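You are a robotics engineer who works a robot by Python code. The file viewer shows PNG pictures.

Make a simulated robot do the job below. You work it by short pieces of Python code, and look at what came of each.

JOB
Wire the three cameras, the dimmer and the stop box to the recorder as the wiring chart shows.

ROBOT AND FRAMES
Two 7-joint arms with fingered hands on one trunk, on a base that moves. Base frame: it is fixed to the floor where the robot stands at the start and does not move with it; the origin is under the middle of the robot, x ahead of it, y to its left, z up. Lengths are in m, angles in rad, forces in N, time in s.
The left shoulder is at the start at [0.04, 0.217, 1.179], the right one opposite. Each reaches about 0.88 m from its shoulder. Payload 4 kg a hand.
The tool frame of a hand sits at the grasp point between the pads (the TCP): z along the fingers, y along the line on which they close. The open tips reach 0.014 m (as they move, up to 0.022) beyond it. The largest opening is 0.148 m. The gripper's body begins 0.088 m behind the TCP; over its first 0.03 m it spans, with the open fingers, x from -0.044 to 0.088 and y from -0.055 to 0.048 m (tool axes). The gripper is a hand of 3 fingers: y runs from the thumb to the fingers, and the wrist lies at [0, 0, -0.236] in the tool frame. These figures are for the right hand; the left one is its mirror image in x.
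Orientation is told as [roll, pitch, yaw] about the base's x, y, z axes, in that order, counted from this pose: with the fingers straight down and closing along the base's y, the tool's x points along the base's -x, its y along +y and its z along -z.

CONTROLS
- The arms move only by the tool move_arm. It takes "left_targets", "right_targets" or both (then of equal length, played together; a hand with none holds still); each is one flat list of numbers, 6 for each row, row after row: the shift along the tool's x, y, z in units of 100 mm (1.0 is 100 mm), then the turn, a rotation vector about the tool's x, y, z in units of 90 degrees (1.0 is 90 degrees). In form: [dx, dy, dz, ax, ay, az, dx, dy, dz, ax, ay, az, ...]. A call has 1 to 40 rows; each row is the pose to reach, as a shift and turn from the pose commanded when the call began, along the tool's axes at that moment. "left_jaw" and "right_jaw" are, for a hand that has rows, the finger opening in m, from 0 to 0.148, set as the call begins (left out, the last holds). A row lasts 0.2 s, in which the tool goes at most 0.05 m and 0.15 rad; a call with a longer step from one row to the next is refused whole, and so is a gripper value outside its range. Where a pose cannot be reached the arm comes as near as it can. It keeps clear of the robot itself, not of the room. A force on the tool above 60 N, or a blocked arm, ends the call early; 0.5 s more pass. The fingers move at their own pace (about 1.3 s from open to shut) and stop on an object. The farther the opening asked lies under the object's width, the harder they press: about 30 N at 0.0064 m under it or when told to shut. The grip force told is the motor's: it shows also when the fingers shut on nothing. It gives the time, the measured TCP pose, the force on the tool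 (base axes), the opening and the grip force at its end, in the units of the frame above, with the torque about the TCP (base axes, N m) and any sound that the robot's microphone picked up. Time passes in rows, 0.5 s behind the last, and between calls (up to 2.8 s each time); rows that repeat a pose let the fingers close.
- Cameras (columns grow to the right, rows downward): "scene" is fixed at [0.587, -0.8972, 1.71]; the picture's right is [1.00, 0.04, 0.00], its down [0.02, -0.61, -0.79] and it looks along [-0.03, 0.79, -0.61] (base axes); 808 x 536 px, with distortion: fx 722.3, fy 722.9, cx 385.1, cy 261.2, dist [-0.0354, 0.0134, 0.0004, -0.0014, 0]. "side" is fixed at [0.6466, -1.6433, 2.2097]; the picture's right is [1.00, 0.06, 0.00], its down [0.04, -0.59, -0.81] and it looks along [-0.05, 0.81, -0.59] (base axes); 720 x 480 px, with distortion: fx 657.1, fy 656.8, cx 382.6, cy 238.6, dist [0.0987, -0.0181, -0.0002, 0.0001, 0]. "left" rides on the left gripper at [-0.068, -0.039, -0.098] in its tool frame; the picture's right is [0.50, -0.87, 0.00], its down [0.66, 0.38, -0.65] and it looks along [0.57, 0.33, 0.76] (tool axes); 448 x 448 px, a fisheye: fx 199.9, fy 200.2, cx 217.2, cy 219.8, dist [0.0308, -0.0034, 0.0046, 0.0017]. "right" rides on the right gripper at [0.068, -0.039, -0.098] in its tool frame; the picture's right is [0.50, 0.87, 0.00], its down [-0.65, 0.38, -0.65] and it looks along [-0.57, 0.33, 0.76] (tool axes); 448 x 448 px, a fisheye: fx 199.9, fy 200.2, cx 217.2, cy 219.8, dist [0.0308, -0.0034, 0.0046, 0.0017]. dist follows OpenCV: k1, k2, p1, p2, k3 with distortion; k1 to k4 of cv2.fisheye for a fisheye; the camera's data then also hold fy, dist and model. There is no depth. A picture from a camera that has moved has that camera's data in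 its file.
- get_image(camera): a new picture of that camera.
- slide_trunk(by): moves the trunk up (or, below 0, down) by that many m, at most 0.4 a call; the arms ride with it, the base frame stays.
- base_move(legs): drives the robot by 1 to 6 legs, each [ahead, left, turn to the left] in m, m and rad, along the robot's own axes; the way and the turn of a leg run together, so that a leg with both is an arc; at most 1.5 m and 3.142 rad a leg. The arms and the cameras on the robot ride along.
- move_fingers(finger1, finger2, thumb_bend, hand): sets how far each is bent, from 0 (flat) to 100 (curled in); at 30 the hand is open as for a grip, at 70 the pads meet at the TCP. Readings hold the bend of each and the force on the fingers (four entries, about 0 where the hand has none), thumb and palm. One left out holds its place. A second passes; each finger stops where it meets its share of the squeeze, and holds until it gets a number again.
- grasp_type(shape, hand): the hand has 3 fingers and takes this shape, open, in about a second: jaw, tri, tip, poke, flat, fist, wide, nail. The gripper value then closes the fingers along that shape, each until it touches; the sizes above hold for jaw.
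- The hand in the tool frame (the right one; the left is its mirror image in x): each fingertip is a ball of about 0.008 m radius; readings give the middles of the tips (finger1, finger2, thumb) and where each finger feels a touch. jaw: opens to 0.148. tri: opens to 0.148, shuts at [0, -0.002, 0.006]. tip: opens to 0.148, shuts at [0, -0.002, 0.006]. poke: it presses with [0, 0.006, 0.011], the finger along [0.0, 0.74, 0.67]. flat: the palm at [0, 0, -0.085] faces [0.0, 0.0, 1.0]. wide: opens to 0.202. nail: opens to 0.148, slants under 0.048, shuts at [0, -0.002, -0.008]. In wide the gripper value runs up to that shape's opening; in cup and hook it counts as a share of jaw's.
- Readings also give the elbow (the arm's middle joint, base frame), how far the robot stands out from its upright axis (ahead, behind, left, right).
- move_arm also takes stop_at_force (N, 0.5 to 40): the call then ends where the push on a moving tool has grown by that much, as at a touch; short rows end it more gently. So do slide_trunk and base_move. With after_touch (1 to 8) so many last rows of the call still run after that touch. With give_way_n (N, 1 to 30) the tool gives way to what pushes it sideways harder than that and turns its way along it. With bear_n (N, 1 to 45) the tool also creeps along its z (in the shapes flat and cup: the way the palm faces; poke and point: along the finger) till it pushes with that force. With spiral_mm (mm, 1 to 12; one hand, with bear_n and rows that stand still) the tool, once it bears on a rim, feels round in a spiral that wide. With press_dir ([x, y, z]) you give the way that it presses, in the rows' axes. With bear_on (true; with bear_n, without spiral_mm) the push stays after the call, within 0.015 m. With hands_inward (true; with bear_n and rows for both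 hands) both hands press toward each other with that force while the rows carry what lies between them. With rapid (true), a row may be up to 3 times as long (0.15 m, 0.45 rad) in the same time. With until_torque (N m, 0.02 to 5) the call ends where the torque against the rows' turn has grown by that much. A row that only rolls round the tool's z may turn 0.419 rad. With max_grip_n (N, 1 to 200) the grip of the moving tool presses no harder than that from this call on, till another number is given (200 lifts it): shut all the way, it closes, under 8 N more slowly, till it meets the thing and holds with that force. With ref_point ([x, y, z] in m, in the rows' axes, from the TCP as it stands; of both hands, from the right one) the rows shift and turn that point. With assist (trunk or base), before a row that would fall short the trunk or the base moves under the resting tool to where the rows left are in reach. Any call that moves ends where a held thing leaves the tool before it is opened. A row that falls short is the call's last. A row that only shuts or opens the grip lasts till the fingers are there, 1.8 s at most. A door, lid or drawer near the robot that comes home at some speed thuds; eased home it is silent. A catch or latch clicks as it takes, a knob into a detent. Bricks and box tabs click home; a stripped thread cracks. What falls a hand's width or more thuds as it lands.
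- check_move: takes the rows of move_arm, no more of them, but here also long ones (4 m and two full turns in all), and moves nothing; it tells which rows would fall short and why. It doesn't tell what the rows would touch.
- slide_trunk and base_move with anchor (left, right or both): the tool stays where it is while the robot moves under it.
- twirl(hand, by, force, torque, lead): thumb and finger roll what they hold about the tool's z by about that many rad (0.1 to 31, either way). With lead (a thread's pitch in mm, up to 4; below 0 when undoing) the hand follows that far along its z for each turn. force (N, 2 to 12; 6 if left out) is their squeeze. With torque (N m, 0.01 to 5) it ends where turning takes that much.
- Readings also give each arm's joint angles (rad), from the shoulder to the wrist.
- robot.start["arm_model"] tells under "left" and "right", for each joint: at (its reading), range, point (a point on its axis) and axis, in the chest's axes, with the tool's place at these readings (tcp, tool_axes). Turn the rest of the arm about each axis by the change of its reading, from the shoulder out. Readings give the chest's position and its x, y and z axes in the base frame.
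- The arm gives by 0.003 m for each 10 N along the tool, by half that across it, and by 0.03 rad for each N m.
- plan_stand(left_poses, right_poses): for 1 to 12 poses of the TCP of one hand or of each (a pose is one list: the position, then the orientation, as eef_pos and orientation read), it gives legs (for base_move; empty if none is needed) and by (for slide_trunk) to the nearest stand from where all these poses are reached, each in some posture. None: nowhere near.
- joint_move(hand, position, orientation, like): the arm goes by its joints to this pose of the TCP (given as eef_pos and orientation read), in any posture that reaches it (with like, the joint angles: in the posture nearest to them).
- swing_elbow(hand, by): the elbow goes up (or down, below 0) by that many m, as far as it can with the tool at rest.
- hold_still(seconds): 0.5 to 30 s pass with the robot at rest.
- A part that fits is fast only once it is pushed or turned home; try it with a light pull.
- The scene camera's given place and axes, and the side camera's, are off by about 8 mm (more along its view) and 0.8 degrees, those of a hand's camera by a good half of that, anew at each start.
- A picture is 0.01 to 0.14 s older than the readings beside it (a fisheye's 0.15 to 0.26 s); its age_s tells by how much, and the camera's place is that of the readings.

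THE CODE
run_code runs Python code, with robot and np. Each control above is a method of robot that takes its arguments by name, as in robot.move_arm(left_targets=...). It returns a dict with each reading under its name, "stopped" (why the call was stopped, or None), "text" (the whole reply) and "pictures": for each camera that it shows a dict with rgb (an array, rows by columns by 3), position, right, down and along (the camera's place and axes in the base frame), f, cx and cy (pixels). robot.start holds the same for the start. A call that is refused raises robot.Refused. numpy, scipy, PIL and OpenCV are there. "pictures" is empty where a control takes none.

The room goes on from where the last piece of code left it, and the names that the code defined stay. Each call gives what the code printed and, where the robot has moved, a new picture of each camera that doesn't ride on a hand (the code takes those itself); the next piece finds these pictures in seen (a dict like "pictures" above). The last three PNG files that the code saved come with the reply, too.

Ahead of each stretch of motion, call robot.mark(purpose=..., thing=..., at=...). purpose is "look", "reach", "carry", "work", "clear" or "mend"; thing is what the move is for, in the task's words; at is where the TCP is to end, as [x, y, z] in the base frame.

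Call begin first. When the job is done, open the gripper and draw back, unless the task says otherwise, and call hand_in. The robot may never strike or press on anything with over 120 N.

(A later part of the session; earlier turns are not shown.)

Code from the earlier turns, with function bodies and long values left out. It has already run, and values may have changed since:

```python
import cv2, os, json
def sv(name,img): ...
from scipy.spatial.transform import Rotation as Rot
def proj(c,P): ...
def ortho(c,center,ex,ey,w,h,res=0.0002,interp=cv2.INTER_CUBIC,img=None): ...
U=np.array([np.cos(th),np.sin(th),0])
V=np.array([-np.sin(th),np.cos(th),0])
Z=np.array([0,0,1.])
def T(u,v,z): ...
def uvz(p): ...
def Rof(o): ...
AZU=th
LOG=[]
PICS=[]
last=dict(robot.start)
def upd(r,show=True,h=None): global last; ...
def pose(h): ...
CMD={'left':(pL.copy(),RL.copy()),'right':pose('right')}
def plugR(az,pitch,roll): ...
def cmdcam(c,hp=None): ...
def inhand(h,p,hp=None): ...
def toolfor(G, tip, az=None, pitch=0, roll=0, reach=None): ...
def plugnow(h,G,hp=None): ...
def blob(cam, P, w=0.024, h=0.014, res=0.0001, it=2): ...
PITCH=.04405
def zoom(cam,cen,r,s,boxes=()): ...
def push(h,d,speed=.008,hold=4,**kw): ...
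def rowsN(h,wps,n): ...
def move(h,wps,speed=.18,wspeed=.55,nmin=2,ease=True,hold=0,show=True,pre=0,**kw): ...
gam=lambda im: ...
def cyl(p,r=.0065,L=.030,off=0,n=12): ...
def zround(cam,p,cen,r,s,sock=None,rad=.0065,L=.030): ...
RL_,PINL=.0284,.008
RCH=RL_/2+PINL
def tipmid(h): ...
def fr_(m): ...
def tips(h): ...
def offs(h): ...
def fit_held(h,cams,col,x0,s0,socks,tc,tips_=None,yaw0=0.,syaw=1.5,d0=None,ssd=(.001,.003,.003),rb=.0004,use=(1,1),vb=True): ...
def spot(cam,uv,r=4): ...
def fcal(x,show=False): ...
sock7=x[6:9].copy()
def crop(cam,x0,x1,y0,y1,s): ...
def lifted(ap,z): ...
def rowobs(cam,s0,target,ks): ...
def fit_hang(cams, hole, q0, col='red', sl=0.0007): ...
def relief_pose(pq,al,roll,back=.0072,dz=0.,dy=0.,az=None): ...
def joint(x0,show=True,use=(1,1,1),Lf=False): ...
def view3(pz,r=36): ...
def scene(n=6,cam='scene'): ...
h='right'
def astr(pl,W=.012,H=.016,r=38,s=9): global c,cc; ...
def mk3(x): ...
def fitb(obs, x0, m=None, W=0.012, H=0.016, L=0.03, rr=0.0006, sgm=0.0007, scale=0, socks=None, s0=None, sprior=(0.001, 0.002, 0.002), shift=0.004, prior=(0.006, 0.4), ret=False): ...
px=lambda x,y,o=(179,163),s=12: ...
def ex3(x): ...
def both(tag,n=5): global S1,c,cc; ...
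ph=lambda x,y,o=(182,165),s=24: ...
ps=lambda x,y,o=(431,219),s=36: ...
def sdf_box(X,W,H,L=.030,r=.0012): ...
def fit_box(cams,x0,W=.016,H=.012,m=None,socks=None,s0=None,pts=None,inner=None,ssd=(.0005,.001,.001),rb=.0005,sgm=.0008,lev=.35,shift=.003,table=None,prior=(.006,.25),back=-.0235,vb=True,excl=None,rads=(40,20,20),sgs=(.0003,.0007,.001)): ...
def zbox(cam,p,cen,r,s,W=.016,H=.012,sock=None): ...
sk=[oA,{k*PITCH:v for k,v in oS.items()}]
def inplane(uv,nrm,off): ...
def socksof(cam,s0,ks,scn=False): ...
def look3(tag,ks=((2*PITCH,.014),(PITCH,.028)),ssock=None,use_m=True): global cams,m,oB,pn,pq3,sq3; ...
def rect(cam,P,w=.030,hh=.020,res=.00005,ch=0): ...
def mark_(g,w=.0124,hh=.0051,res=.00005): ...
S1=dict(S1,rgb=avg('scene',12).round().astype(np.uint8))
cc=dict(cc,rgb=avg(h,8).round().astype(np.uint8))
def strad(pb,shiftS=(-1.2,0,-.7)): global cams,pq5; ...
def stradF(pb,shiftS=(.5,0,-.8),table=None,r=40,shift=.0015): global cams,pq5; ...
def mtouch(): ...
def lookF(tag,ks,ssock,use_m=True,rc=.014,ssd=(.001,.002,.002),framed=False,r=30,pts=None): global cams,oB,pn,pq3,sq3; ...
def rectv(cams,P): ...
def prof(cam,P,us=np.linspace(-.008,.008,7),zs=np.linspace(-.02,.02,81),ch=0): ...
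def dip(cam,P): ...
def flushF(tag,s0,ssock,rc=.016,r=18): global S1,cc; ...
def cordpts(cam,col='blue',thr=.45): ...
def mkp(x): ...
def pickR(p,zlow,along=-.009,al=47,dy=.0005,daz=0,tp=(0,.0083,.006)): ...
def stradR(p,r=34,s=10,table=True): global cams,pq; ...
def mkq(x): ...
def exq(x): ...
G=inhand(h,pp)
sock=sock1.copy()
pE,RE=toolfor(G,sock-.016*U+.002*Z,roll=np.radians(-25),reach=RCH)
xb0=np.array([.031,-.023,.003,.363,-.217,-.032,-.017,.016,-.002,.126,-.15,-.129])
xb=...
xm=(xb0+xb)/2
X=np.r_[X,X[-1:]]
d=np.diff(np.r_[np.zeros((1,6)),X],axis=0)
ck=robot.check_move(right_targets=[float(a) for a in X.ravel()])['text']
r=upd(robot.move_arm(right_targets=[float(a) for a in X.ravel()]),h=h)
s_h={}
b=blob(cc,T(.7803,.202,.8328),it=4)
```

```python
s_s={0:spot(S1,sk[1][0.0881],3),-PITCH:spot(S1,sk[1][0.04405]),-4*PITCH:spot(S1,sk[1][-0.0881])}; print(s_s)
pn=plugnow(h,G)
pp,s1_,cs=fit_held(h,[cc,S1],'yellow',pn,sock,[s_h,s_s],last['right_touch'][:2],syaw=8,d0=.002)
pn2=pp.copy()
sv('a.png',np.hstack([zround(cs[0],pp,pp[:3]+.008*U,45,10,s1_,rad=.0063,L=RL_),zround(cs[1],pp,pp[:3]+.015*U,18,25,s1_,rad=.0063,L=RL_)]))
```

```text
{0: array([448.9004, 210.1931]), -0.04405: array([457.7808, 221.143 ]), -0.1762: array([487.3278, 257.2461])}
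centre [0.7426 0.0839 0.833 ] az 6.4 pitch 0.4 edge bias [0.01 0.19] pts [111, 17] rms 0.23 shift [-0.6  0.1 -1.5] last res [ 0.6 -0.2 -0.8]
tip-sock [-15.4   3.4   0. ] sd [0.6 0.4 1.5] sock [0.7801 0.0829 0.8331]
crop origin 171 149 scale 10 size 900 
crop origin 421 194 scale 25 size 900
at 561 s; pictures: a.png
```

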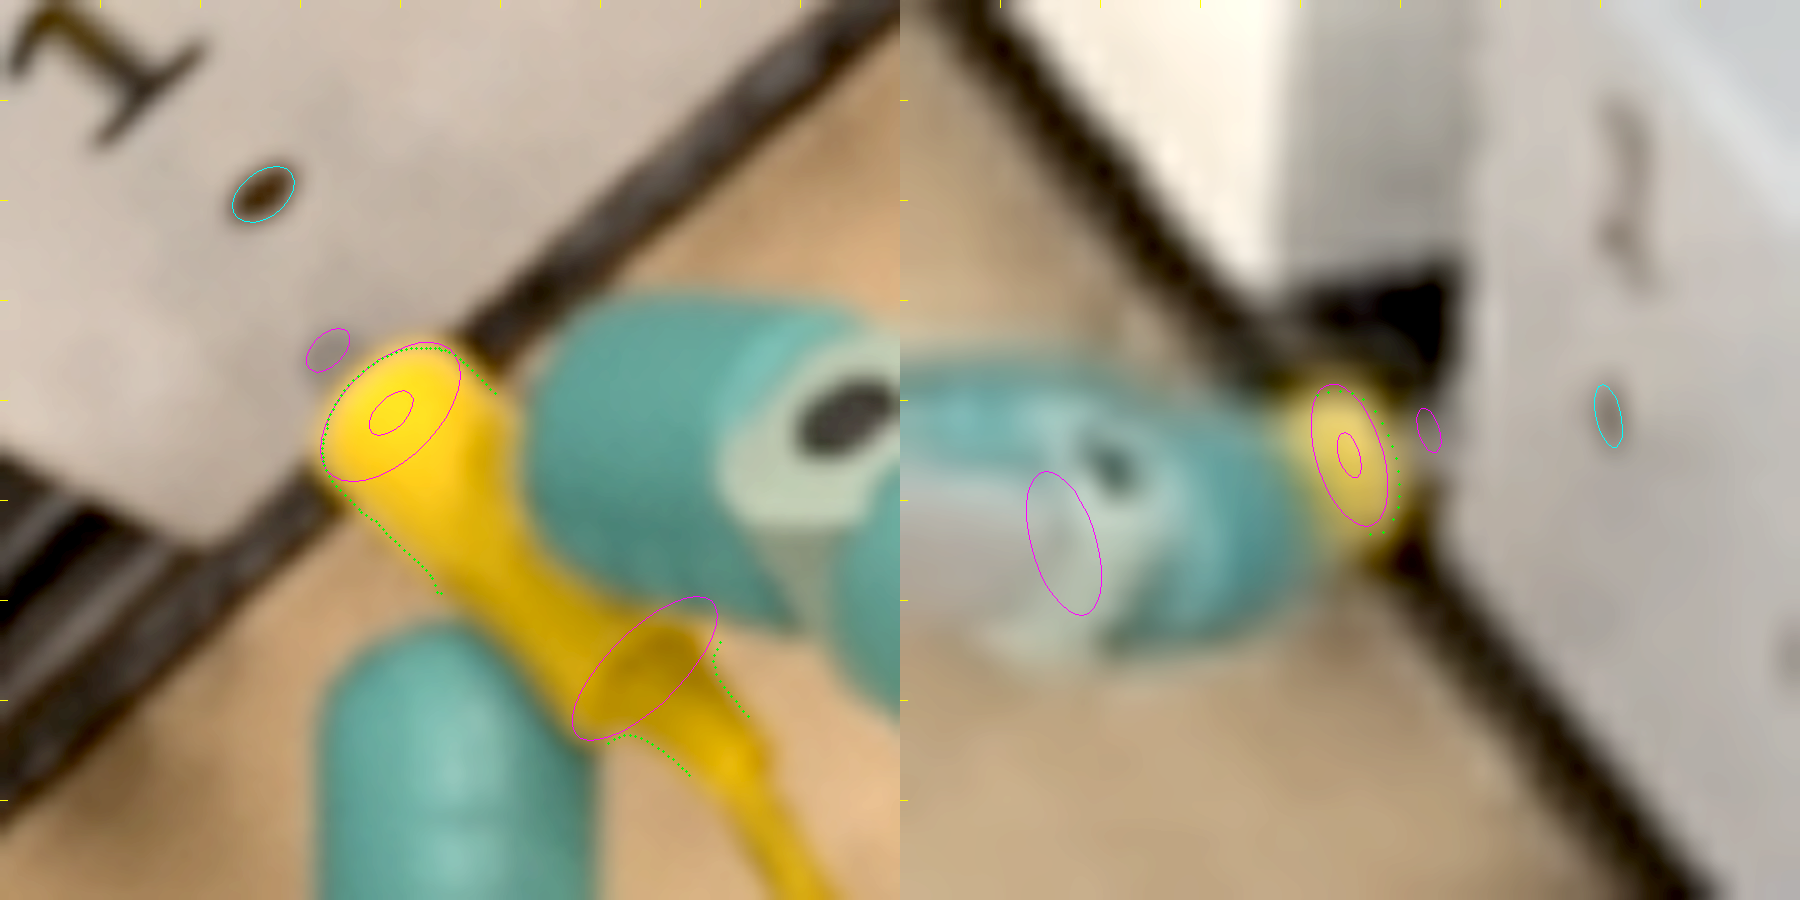

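```python
S_far=S1; cc_far=cc; pp_far=pp.copy(); hp_far=CMD[h]
G=inhand(h,pp); sock=s1_.copy(); roll_=plugnow(h,G)[5]
Rp=plugR(pp[3],pp[4],0); print(np.degrees(roll_))
pN,RN=toolfor(G,sock-.0045*U+.0002*Z,az=AZU+np.radians(.5),pitch=np.radians(.5),roll=0,reach=RCH)
print(uvz(pN-CMD[h][0])*1e3,np.degrees(Rot.from_matrix(RN@CMD[h][1].T).as_rotvec()))
r=move(h,[(pN,RN)],speed=.015,wspeed=.15,hold=1); tips(h); offs(h)
both('y2p1b',8)
s_h={k:blob(cc,sock+k*V,it=4)[0] for k in (-PITCH,-4*PITCH)}; s_h[.1163]=blob(cc,sock+.1163*V,it=4)[0]; print(s_h)
pn=plugnow(h,G)
sv('a.png',np.hstack([zround(cc,pn,pn[:3]+.012*U,30,15,sock,rad=.0063,L=RL_),gam(zoom(S1,pn[:3]+.015*U,18,25))]))
sv('b.png',gam(zoom(cc,pn[:3]+.012*U,30,15)))
```

```text
0.0
[11.5206 -0.0927  0.1091] [ 0.0362 -0.0711 -5.8538]
t 562.9 right uvz [0.7449 0.0913 0.8431] F [0.  0.1 0.3] w 0.1021 gf 4.8 q [ 0.78  0.3  -0.98  1.54  0.4  -1.86 -1.78]
  rows 5 err mm [1.8 1.  1. ] rot [-0.005  0.     0.005]
bend [66.0, 69.0, 19.0] rho [0.0148 0.0106 0.1101] z [ 0.0085  0.005  -0.0111] ff [4.8, 4.9, 0.0, 0.0, 0.0, 0.0] sep 23.9 touch [[0.0087, 0.0063, 0.0077], [-0.0027, 0.0065, 0.0067], None]
tips [[14.3, 3.9, 8.5], [-9.3, 5.1, 5.0]] touch-centre [0.5 1.9 0.4] below axis 1.7 F [0.  0.1 0.3]
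{-0.04405: array([240.1697, 138.6592]), -0.1762: array([334.4167,  50.9537]), 0.1163: array([117.5974, 276.762 ])}
crop origin 182 162 scale 15 size 900 
crop origin 426 193 scale 25 size 900 
crop origin 182 162 scale 15 size 900
at 563 s; pictures: scene, side, a.png, b.png
```

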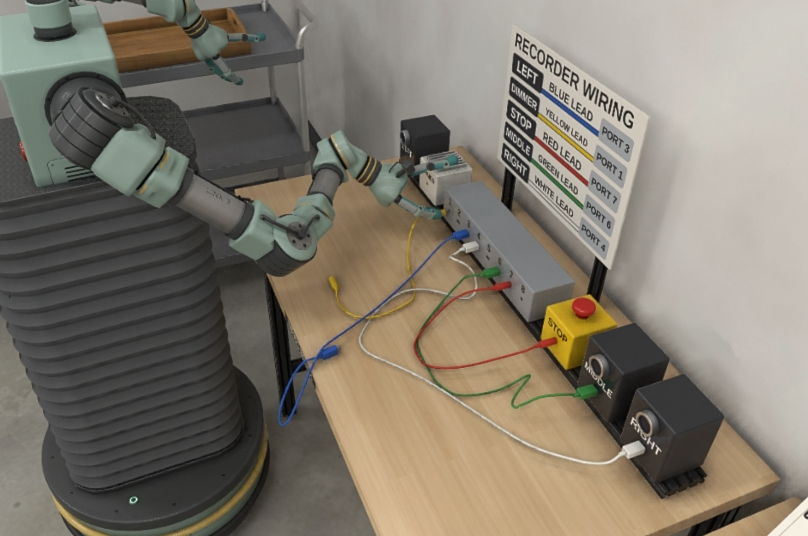

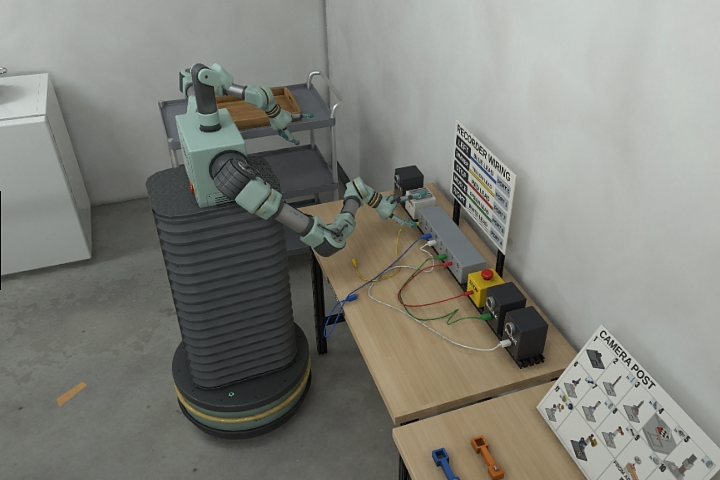

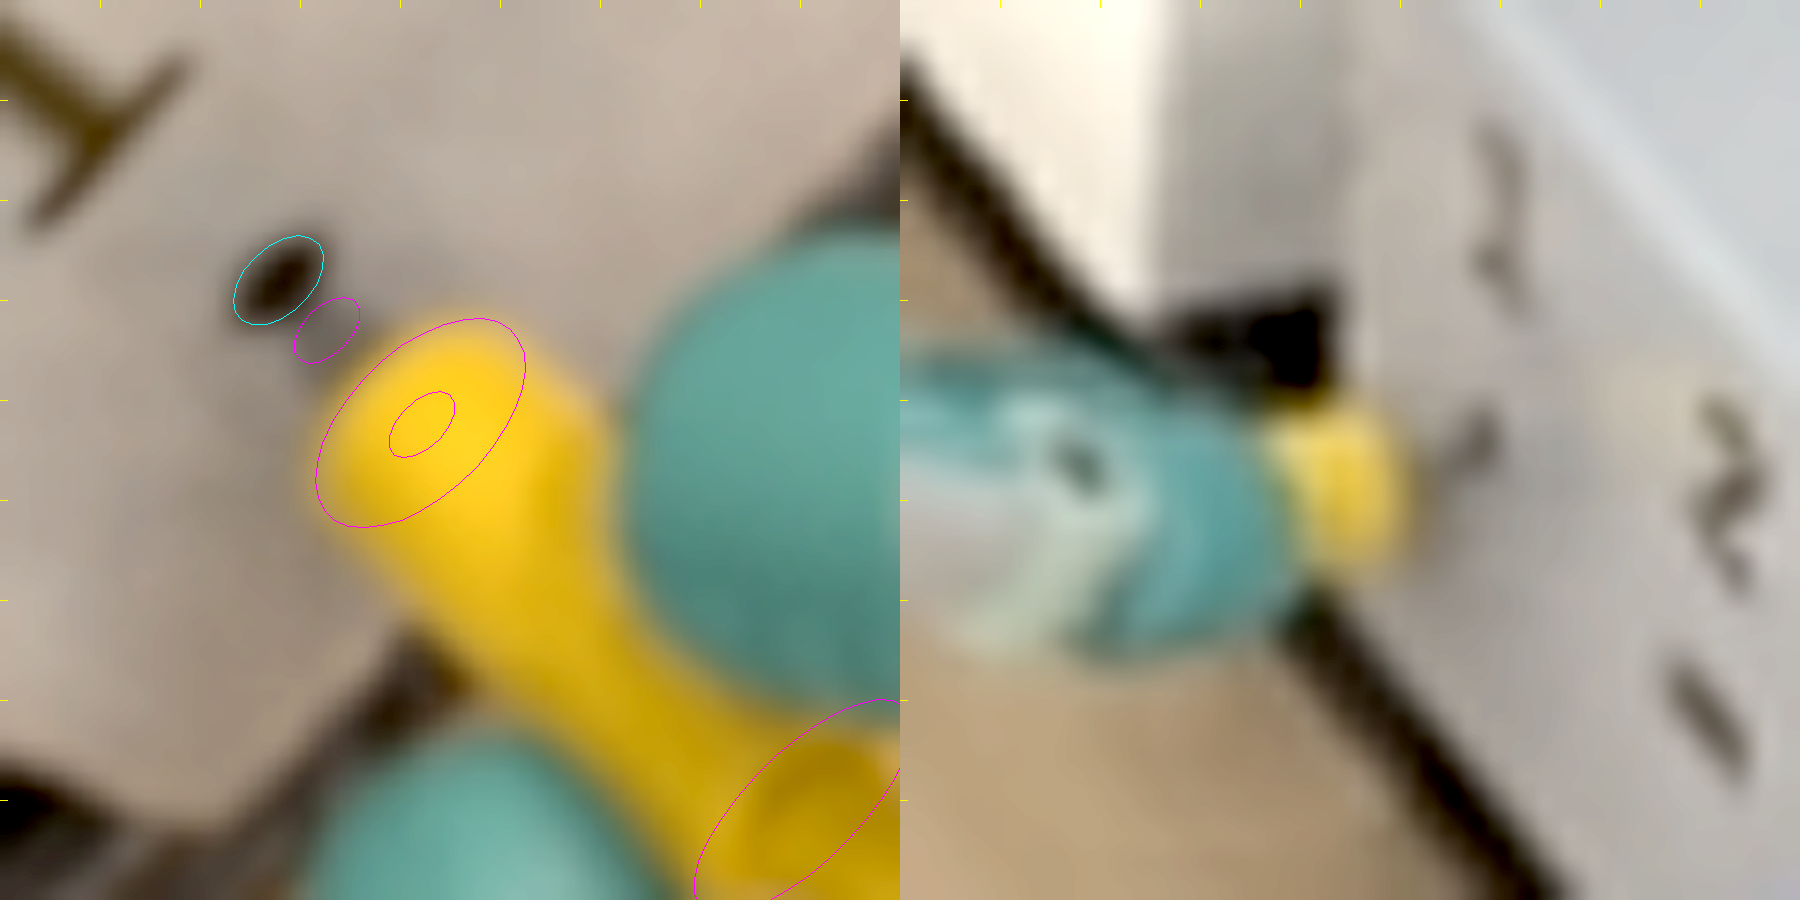

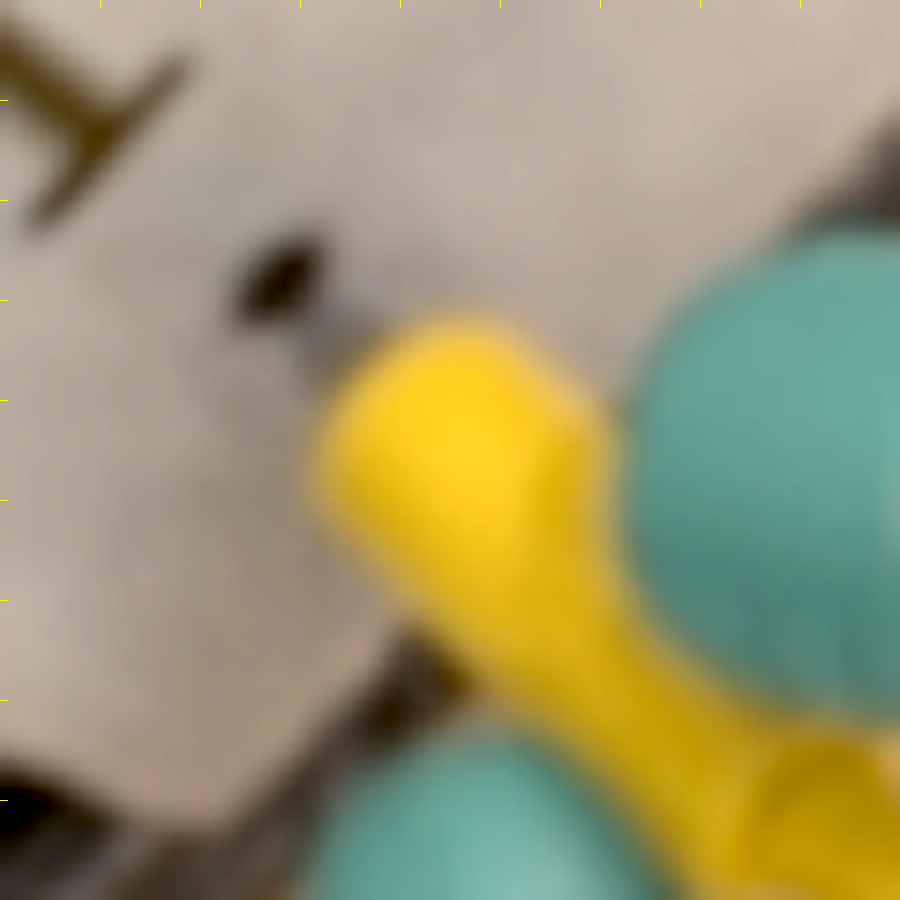

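```python
s_h[0]=spot(cc,proj(cc,sock)[0],3); print(s_h[0],proj(cc,sock)[0])
s_h2={k:v for k,v in s_h.items() if k!=.1163}
pp,s1_,cs=fit_held(h,[cc,S1],'yellow',pn,sock,[s_h2,s_s],last['right_touch'][:2],syaw=8,d0=.002)
tp_h=np.array([182,162])+np.array([333,336])/15-.5
pp2,s2_,cs2=fit_held(h,[cc,S1],'yellow',pn,sock,[s_h2,s_s],last['right_touch'][:2],tips_=[tp_h,None],syaw=8,d0=.002)
pp3,s3_,cs3=fit_held(h,[cc,S1],'yellow',pn,sock,[s_h2,s_s],None,tips_=[tp_h,None])
print(proj(cs[0],pp[:3]+plugR(*pp[3:])[:,0]*RCH),tp_h)
sv('a.png',np.hstack([zround(cs2[0],pp2,pp2[:3]+.008*U,30,15,s2_,rad=.0063,L=RL_),zround(cs2[1],pp2,pp2[:3]+.015*U,10,45,s2_,rad=.0063,L=RL_)]))
```

```text
[200.3588 180.0016] [200.0856 180.2236]
centre [0.7537 0.0827 0.8326] az 1.0 pitch 0.5 edge bias [-0.04  0.07] pts [108, 16] rms 0.30 shift [-0.5  0.  -1.2] last res [-0.1  0.5 -0.9]
tip-sock [-3.9  0.3 -0.1] sd [0.6 0.4 1.4] sock [0.7798 0.0828 0.8329]
centre [0.7538 0.0827 0.8324] az 0.9 pitch -1.1 edge bias [0.   0.06] pts [107, 16] rms 0.30 shift [-0.5  0.  -1.2] last res [-0.1  0.4 -1. ]
tip-sock [-3.8  0.3 -0.9] sd [0.6 0.3 0.9] sock [0.7798 0.0828 0.8329]
centre [0.754  0.0827 0.8321] az 1.0 pitch -0.9 edge bias [0.02 0.05] pts [106, 16] rms 0.29 shift [-0.6 -0.  -1.1] last res [-0.2 -0.  -0.1]
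tip-sock [-3.6  0.3 -1.1] sd [0.9 0.3 1.2] sock [0.7799 0.0827 0.8329]
[[203.2169 183.7268]] [203.7 183.9]
crop origin 185 165 scale 15 size 900 
crop origin 434 201 scale 45 size 900
at 563 s; pictures: a.png
```

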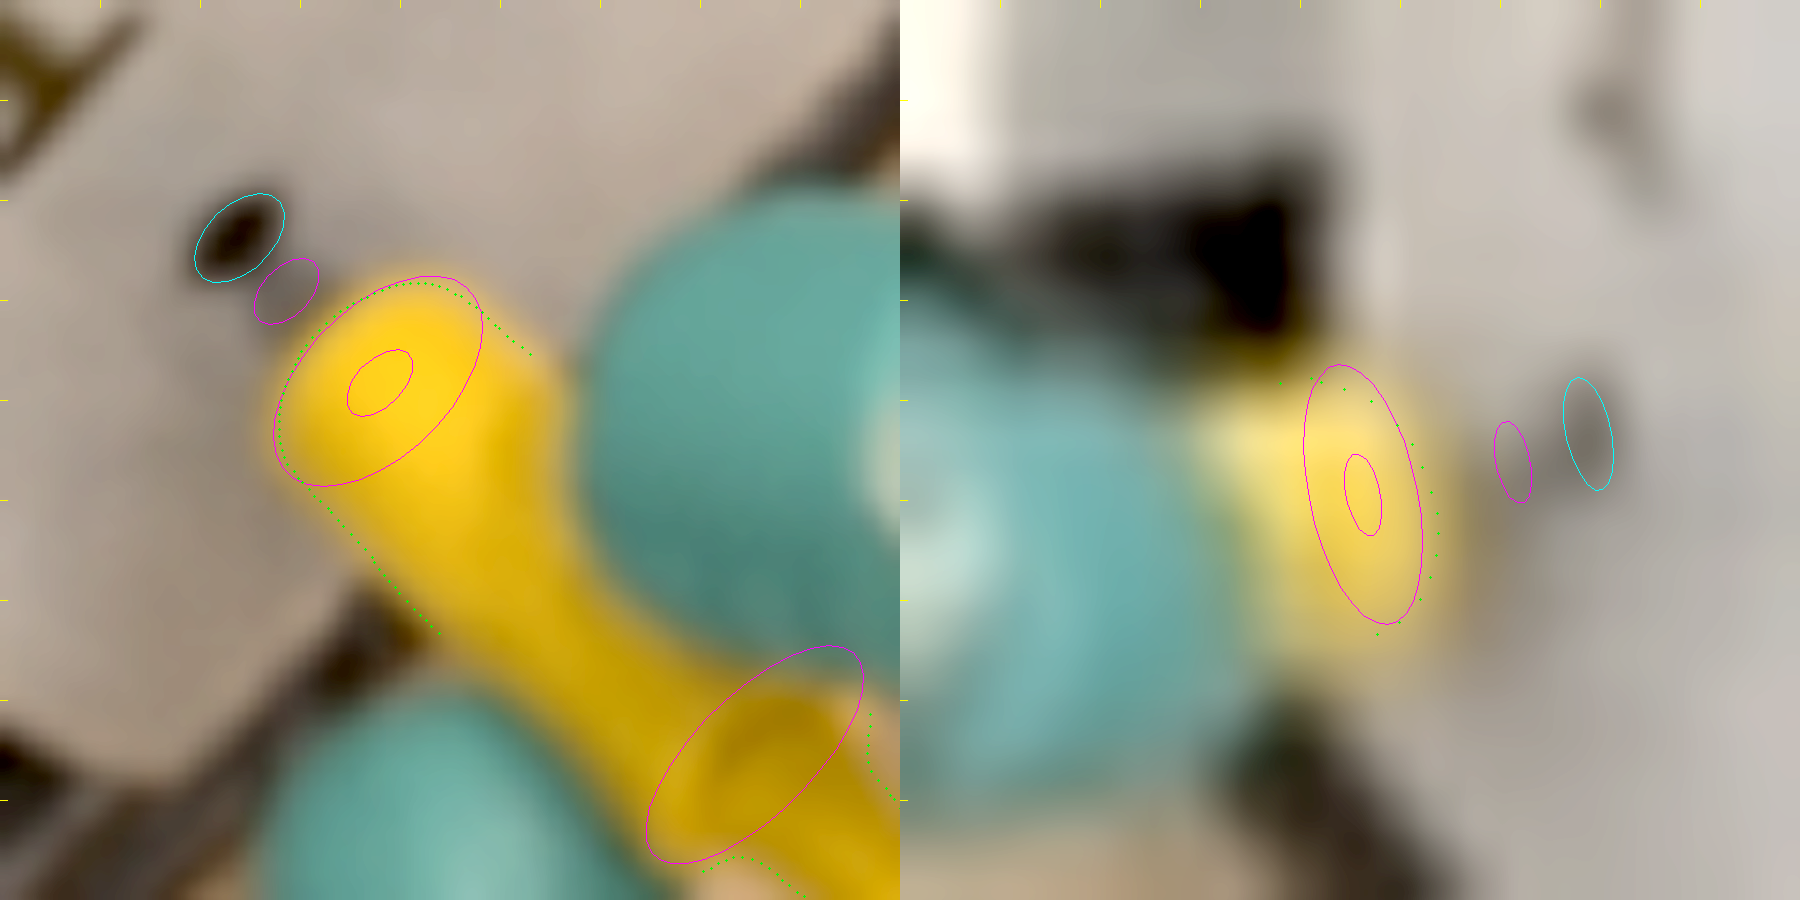

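```python
for i in range(195,208):
    l=LOG[i]
    if 'right_eef_pos' not in l: continue
    t=np.array(l['right_fingertips'])[:2]; R=Rof(l['right_orientation']); m=np.array(l['right_eef_pos'])+R@t.mean(0)
    print(i,l['clock'],'tipmid',(uvz(m)*1e3).round(1),'F',uvz(l['right_contact_force']).round(1),'mean',None if l.get('right_mean force') is None else uvz(l['right_mean force']).round(1),'ff',l['right_finger forces'][:2],'sep %.1f'%(np.linalg.norm(t[0]-t[1])*1e3),l['right_bend'],l['stopped'])
```

```text
195 421.0 tipmid [ 731.  -177.8  837.2] F [-0.7 -0.4 -0.6] mean [ 0.   0.  -0.3] ff [5.5, 5.8] sep 24.6 [65.0, 67.0, 12.0] None
196 422.5 tipmid [ 744.1 -178.6  836.5] F [-0.6  0.1 -0.2] mean [-0.1  0.2 -0.2] ff [5.4, 5.7] sep 24.6 [65.0, 67.0, 12.0] None
197 423.7 tipmid [ 746.3 -180.1  836.7] F [ 0.6 -0.7  0.1] mean [ 0.4 -0.1 -0. ] ff [5.3, 5.7] sep 24.6 [65.0, 67.0, 12.0] None
198 425.2 tipmid [ 748.4 -178.9  838.4] F [-3.7 -1.1  0.4] mean [-3.7 -0.6  0. ] ff [6.2, 5.8] sep 21.6 [65.0, 67.0, 13.0] None
199 426.7 tipmid [ 753.1 -174.9  841.6] F [ 1.  -0.4  0.7] mean [-1.8 -0.1  0.1] ff [0.0, 0.1] sep 14.8 [70.0, 68.0, 14.0] stopped in row 4 (right hand): the held thing left the tool; the commanded pose is now the measured one
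200 428.1 tipmid [ 749.7 -178.1  838.8] F [ 0.2 -0.6 -0.3] mean [ 0.2 -0.2 -0. ] ff [0.1, 0.1] sep 36.6 [63.0, 63.0, 11.0] None
201 431.1 tipmid [ 740.8 -181.9  808. ] F [-0.7  0.5  0.4] mean [-0.   0.1 -0. ] ff [0.0, 0.1] sep 36.6 [63.0, 63.0, 11.0] None
202 432.4 tipmid [ 737.6 -185.3  812.5] F [-0.4  0.4 -0.2] mean [-0.1  0.3 -0.2] ff [0.0, 0.0] sep 36.6 [63.0, 63.0, 13.0] None
203 433.8 tipmid [ 738.8 -183.5  817.3] F [-3.  -0.3  0.9] mean [-0.6 -0.1  0.1] ff [5.4, 5.3] sep 17.8 [69.0, 69.0, 14.0] None
204 436.0 tipmid [ 736.6 -178.8  833.9] F [-2.4 -1.2 -0.8] mean [-2.9  0.  -0.7] ff [7.6, 6.7] sep 18.4 [69.0, 69.0, 10.0] None
205 437.9 tipmid [ 739.2 -177.9  832. ] F [-10.5  -1.4  -0.7] mean [-11.   -0.1  -0. ] ff [9.7, 7.9] sep 18.3 [67.0, 68.0, 10.0] None
206 440.6 tipmid [ 745.3 -181.2  833.3] F [-21.1   0.5   0.7] mean [-22.3  -0.    0.2] ff [11.3, 12.3] sep 17.2 [65.0, 66.0, 11.0] None
207 443.0 tipmid [ 738.4 -179.6  830. ] F [-1.6 -0.4 -1.8] mean [ 0.2 -0.2 -1.4] ff [2.1, 1.3] sep 12.4 [70.0, 71.0, 11.0] None
at 563 s; pictures: none, as the robot has not moved
```

```python
G=inhand(h,pp2); sock=s2_.copy()
robot.mark(purpose='work',thing='yellow plug into port 1',at=[float(a) for a in CMD[h][0]+.012*U])
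r=push(h,[3.8,-.3,.7],speed=.008,hold=3); tipmid(h); offs(h)
both('y2p1c',8); pn=plugnow(h,G)
sv('a.png',np.hstack([gam(zoom(cc,pn[:3]+.015*U,20,22)),gam(zoom(S1,pn[:3]+.015*U,10,44))]))
sv('b.png',np.hstack([zround(cc,pn,pn[:3]+.015*U,20,22,sock,rad=.0063,L=RL_),zround(cs2[1]|dict(rgb=S1['rgb'],pts=np.zeros((0,2))),pn,pn[:3]+.015*U,10,44,sock,rad=.0063,L=RL_)]))
```

```text
t 564.2 right uvz [0.747  0.0904 0.8455] F [-2.9 -0.5  0.3] w 0.1021 gf 5.8 q [ 0.79  0.29 -0.98  1.53  0.4  -1.84 -1.78]
  rows 6 err mm [0.1 0.4 2.7] rot [-0.005  0.     0.005]
bend [66.0, 69.0, 19.0] rho [0.0156 0.0094 0.1101] z [ 0.0083  0.0046 -0.0111] ff [5.3, 5.1, 0.0, 0.1, 0.0, 0.0] sep 23.2 touch [[0.009, 0.0058, 0.0081], [-0.0034, 0.0069, 0.0078], None]
torque [ 0.013  0.005 -0.01 ] [[0.0147, 0.0053, 0.0083], [-0.0082, 0.0046, 0.0046], [0.0, -0.1101, -0.0111]]
tipmid [0.7485 0.0839 0.8398] rel sock [-31.3   1.2   6.9] meanF [-1.8 -0.4  0.1]
tips [[14.7, 5.3, 8.3], [-8.2, 4.6, 4.6]] touch-centre [-0.4  1.4  1.5] below axis 2.0 F [-2.9 -0.5  0.3]
crop origin 189 169 scale 22 size 880 
crop origin 436 200 scale 44 size 880 
crop origin 189 169 scale 22 size 880 
crop origin 436 201 scale 44 size 880
at 564 s; pictures: scene, side, a.png, b.png
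```

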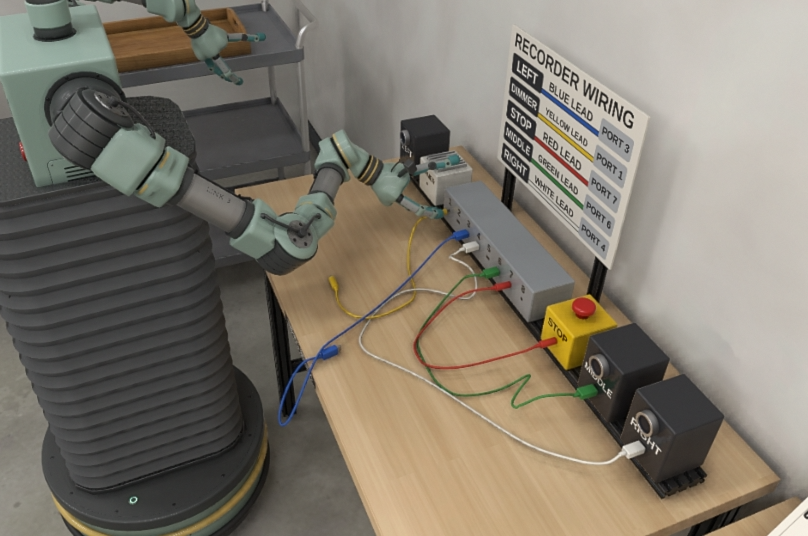

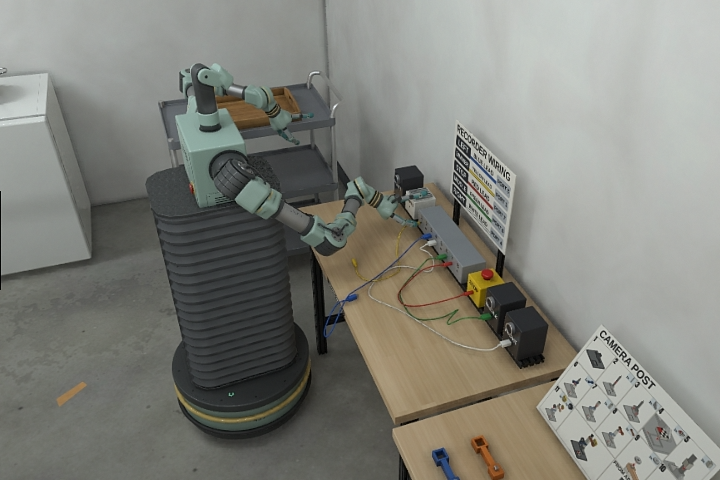

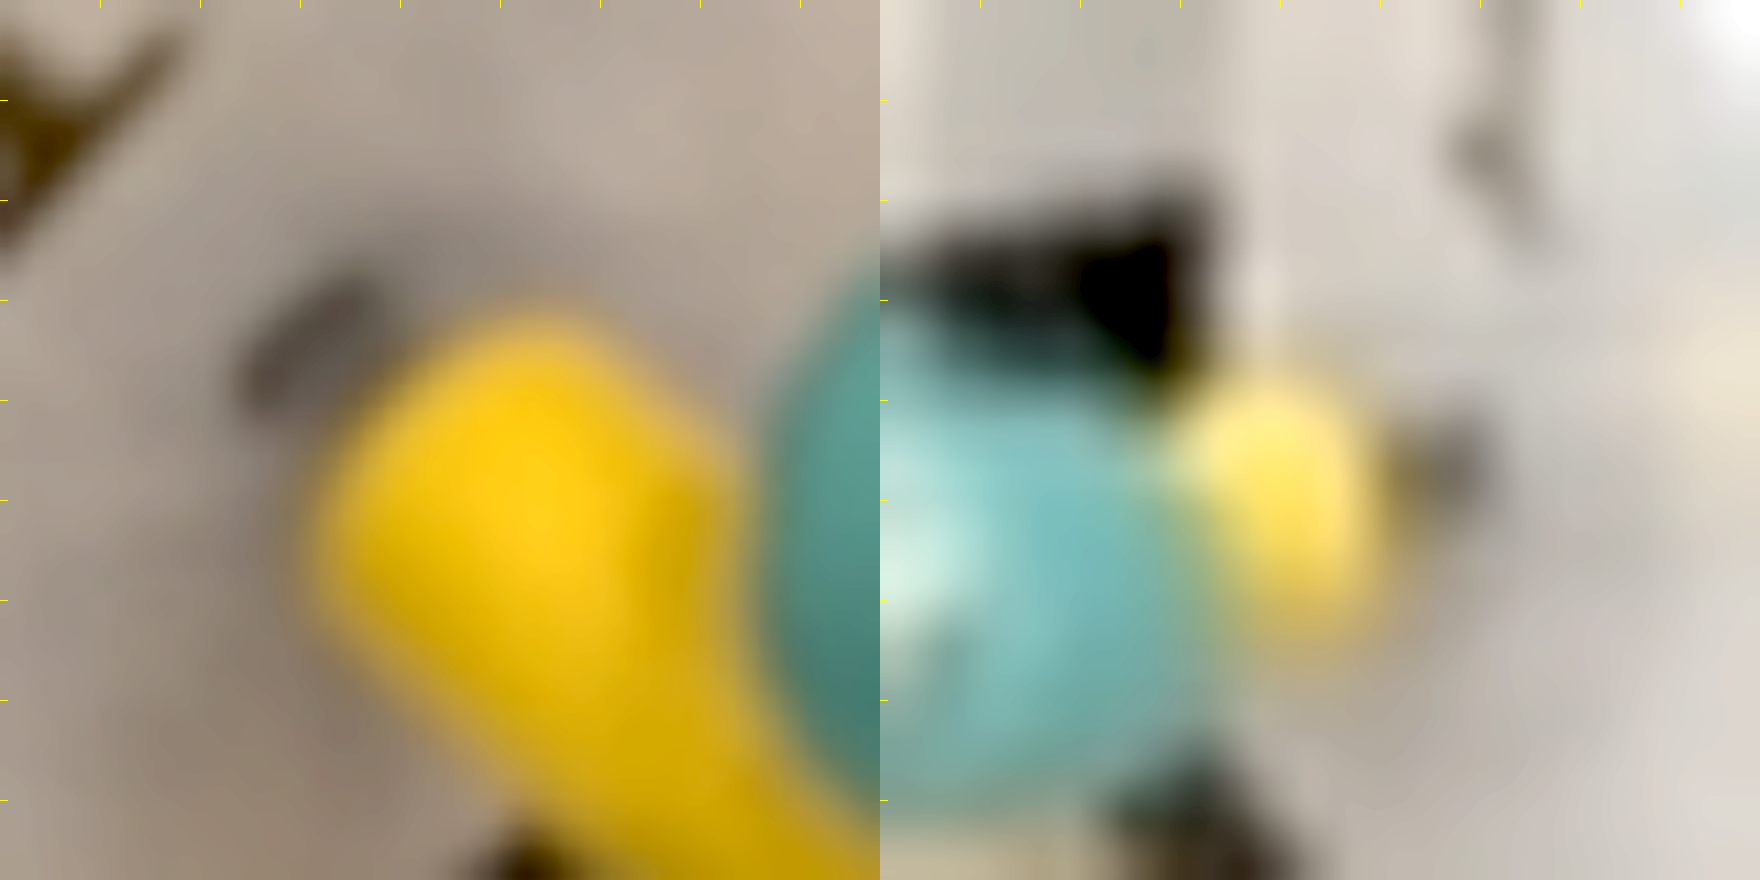

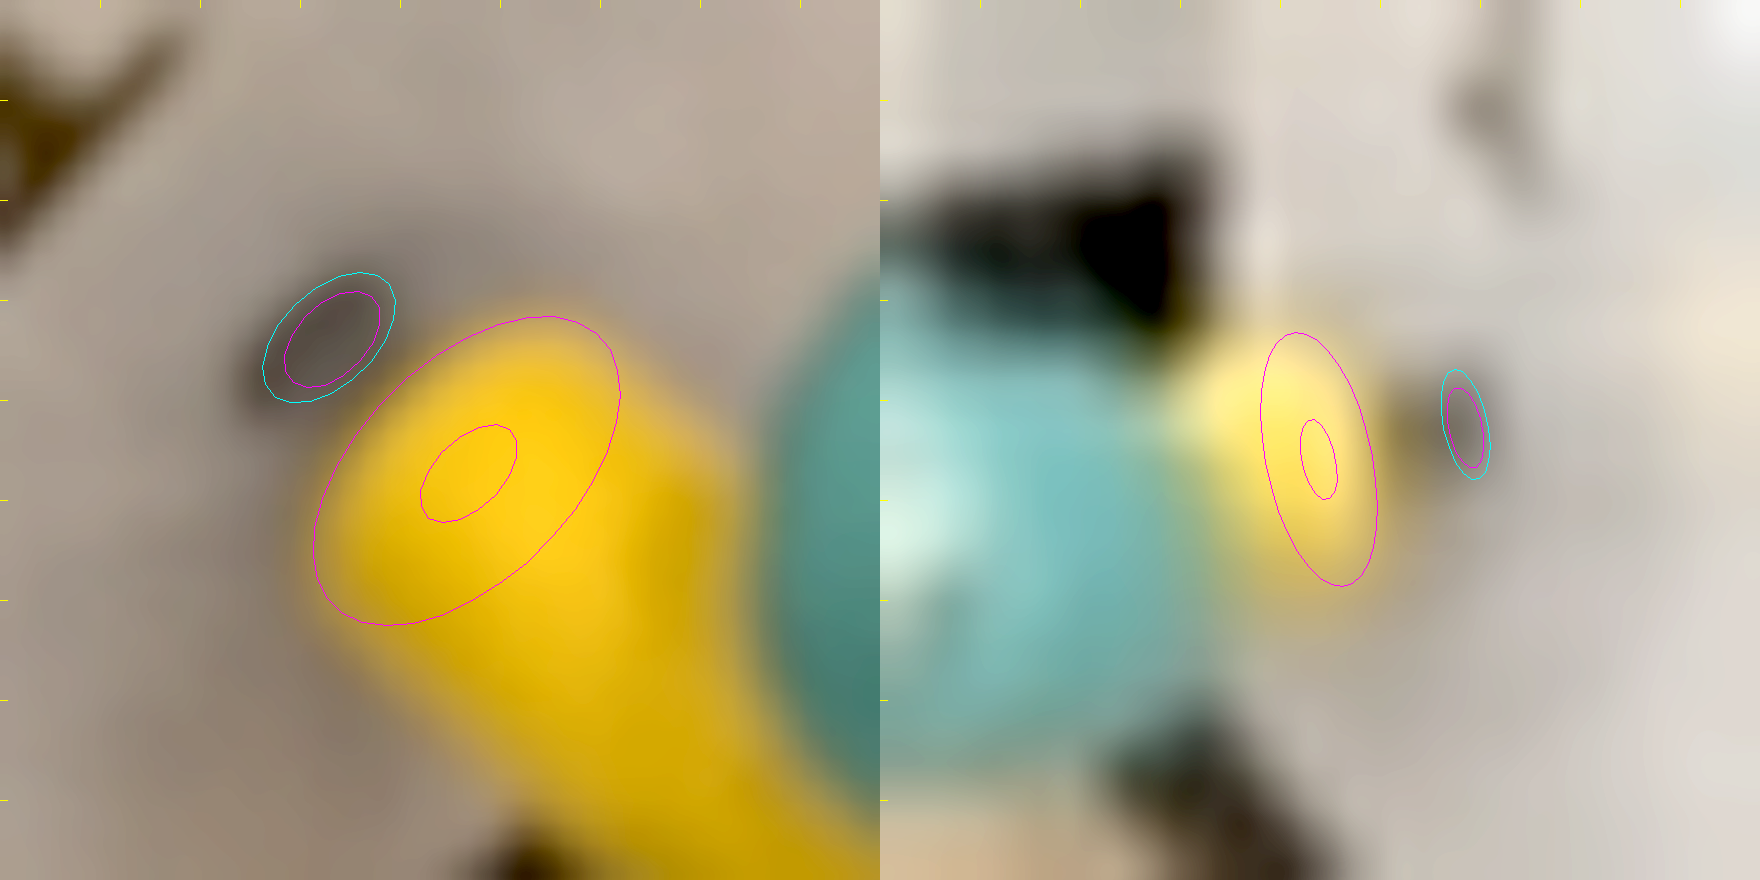

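```python
def panel_img(cam,P,w=.07,hh=.05,res=.0001): return ortho(cam,P,-V,-Z,w,hh,res,img=cam['rgb'].astype(np.float32).mean(2))
P0=sock-.02*V+.012*Z
A=panel_img(cc_far,P0,.08,.05); B=panel_img(cc,P0,.08,.05); print(A.shape)
def topx(P): return np.array([-(P-P0)@V/.0001+A.shape[1]/2-.5,-(P-P0)@Z/.0001+A.shape[0]/2-.5])
def reg(A,B,c,r):
    x,y=np.round(c).astype(int); t=A[y-r[1]:y+r[1],x-r[0]:x+r[0]]; s=B[y-r[1]-30:y+r[1]+30,x-r[0]-30:x+r[0]+30]
    m=cv2.matchTemplate(s,t,cv2.TM_CCOEFF_NORMED); j=np.unravel_index(m.argmax(),m.shape); return np.array([j[1]-30,j[0]-30])*.1,m.max()
for nm,P,r_ in (('1',sock+.02*Z,(70,100)),('2',sock+.02*Z-PITCH*V,(70,100)),('slot2',sock-PITCH*V,(100,60))): print(nm,reg(A,B,topx(P),r_))
hb=blob(cc_far,sock,it=4); print('hole in far view',(uvz(hb[1]-sock)*1e3).round(2))
sv('a.png',np.vstack([np.clip(A*1.5,0,255),np.clip(B*1.5,0,255)]).astype(np.uint8))
```

```text
(500, 800)
1 (array([-0.8,  0.6]), np.float32(0.9902683))
2 (array([-0.7,  0.6]), np.float32(0.99551404))
slot2 (array([-0.7,  0.7]), np.float32(0.99568))
hole in far view [0.   0.08 0.53]
at 564 s; pictures: a.png
```

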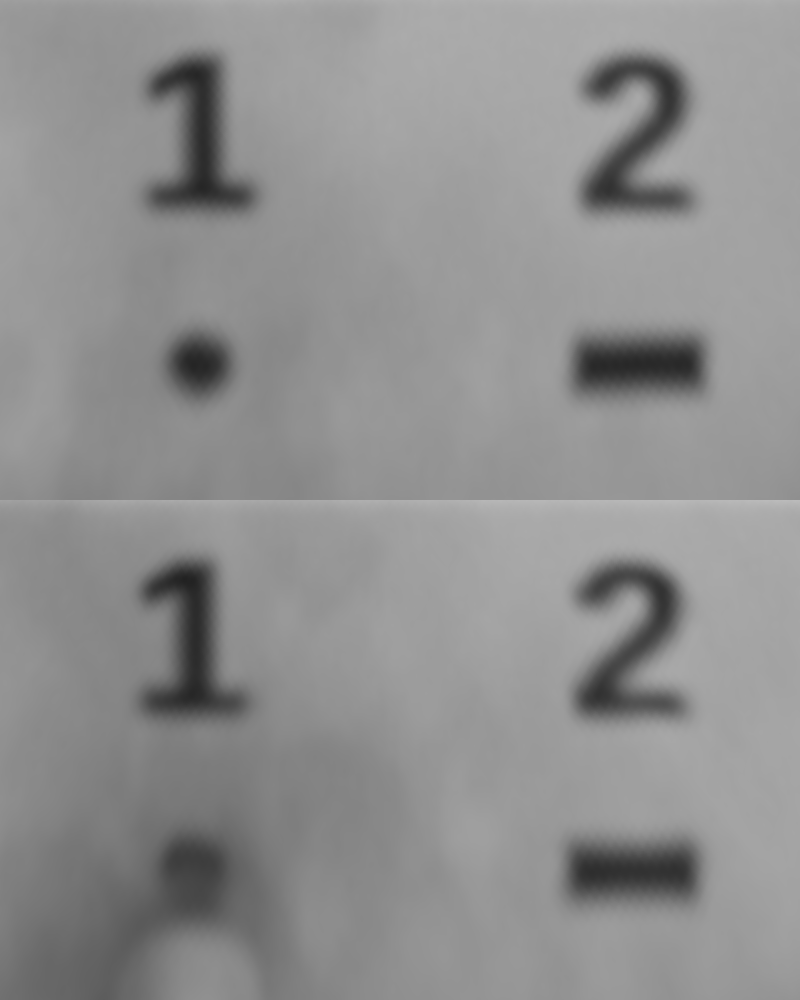

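```python
print('cam rel sock',uvz(cc['position']-sock))
s_h={k:blob(cc,sock+k*V,it=4)[0] for k in (-PITCH,-4*PITCH)}; s_h[0]=proj(cc,sock+(.00008+.00075)*V+(.00053-.00062)*Z)[0]
pp,s1_,cs=fit_held(h,[cc,S1],'yellow',pn,sock,[s_h,s_s],last['right_touch'][:2],syaw=8,d0=.002)
pp3,s3_,cs3=fit_held(h,[cc,S1],'yellow',pn,sock,[s_h,s_s],None)
Bc=ortho(cs[0],s1_-.008*Z,-V,-Z,.03,.04,.00005)
im=gam(Bc).copy()
def onp(P):
    o=cs[0]['position']; d=P-o; t=((s1_-o)@U)/(d@U); Q=o+d*t[:,None]; return np.c_[-(Q-s1_+.008*Z)@V/.00005+300,-(Q-s1_+.008*Z)@Z/.00005+400].astype(np.int32)
im2=im.copy()
for ring in cyl(pp,.0063,RL_,0,32)+cyl(pp,.002,PINL,RL_/2+PINL/2,16): cv2.polylines(im2,[onp(np.array(ring))],True,(255,0,255),1)
cv2.circle(im2,(300,240),52,(0,255,255),1)
sv('a.png',np.hstack([im,im2]))
```

```text
cam rel sock [-0.0893 -0.0104  0.1221]
centre [0.757  0.082  0.8332] az 3.1 pitch 1.3 edge bias [-0.    0.03] pts [102, 14] rms 0.25 shift [-0.3 -0.2 -1.1] last res [-0.5  0.5 -1.1]
tip-sock [-0.7 -0.3  1.2] sd [0.6 0.4 1.6] sock [0.7799 0.0835 0.8325]
centre [0.7571 0.082  0.8333] az 3.3 pitch -0.9 edge bias [0.02 0.02] pts [99, 14] rms 0.23 shift [-0.3 -0.2 -1.1] last res [ 0.1  0.3 -0.1]
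tip-sock [-0.7 -0.3  0.5] sd [1.1 0.4 1.8] sock [0.7799 0.0835 0.8325]
at 564 s; pictures: a.png
```

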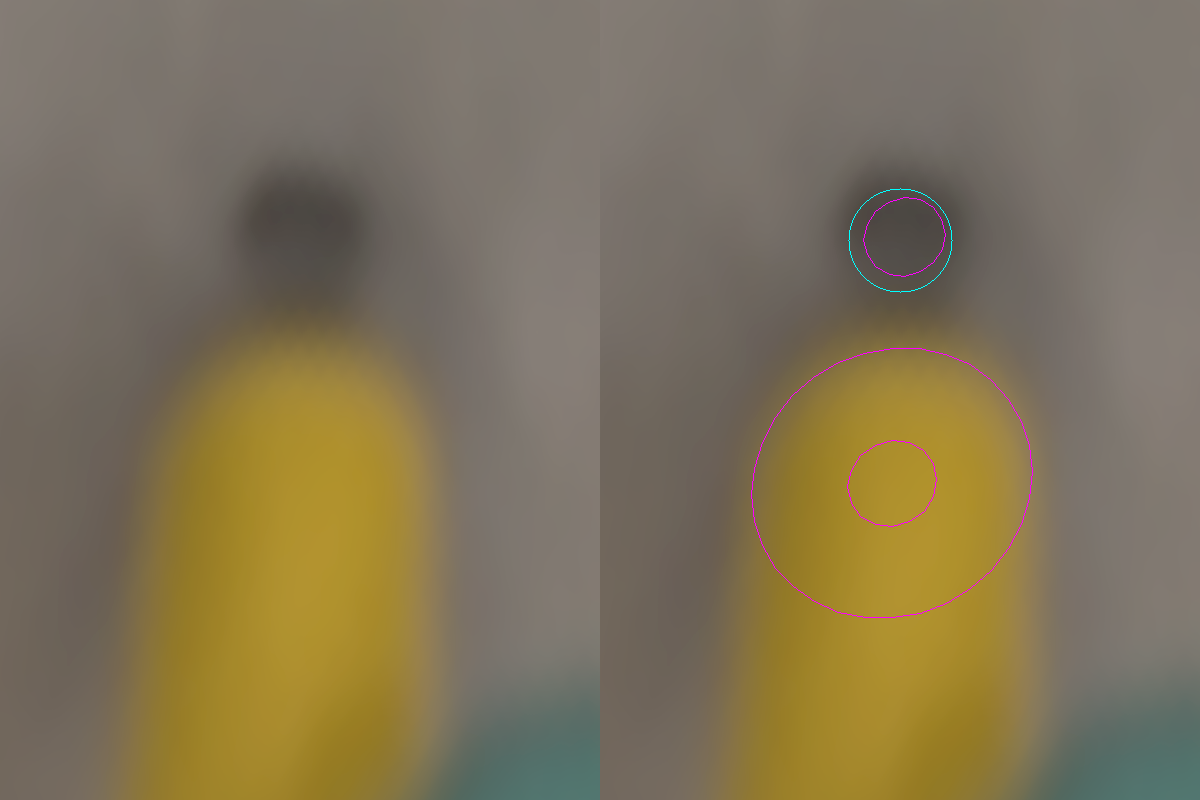

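```python
ims=[]
for i,s0_ in ((156,None),(157,None),(171,sock7),(172,sock7),(178,sock7),(179,sock7),(180,sock7),(241,sock),(242,sock)):
    c_=PICS[i]; cm=cmdcam(c_)
    if s0_ is None:
        tm_=c_['cmd'][0]; s0_=T(.7803,uvz(tm_)[1],.833)
    Bc=ortho(cm,s0_-.004*Z,-V,-Z,.022,.032,.0001).astype(np.float32); Bc=np.clip((Bc/np.percentile(Bc,90))**1.0*220,0,255).astype(np.uint8)
    Bc=cv2.resize(Bc,None,fx=1.7,fy=1.7,interpolation=cv2.INTER_CUBIC); cv2.putText(Bc,c_['tag'],(5,25),0,.8,(255,255,255),2); ims.append(Bc); print(c_['tag'],uvz(cm['position']-s0_))
ims.append(np.zeros_like(ims[0]))
sv('a.png',np.vstack([np.hstack(ims[:5]),np.hstack(ims[5:])]))
```

```text
stop in [-0.075   0.1032  0.067 ]
stop in2 [-0.068   0.1032  0.0684]
p7 5 [-0.0834 -0.102   0.0796]
p7 in [-0.0734 -0.1032  0.0793]
p7 5b [-0.0778 -0.0448  0.1228]
p7 1b [-0.0748 -0.0459  0.1243]
p7 inb [-0.0703 -0.0459  0.1251]
y2p1b [-0.0931 -0.0101  0.1214]
y2p1c [-0.0893 -0.0104  0.1221]
at 564 s; pictures: a.png
```

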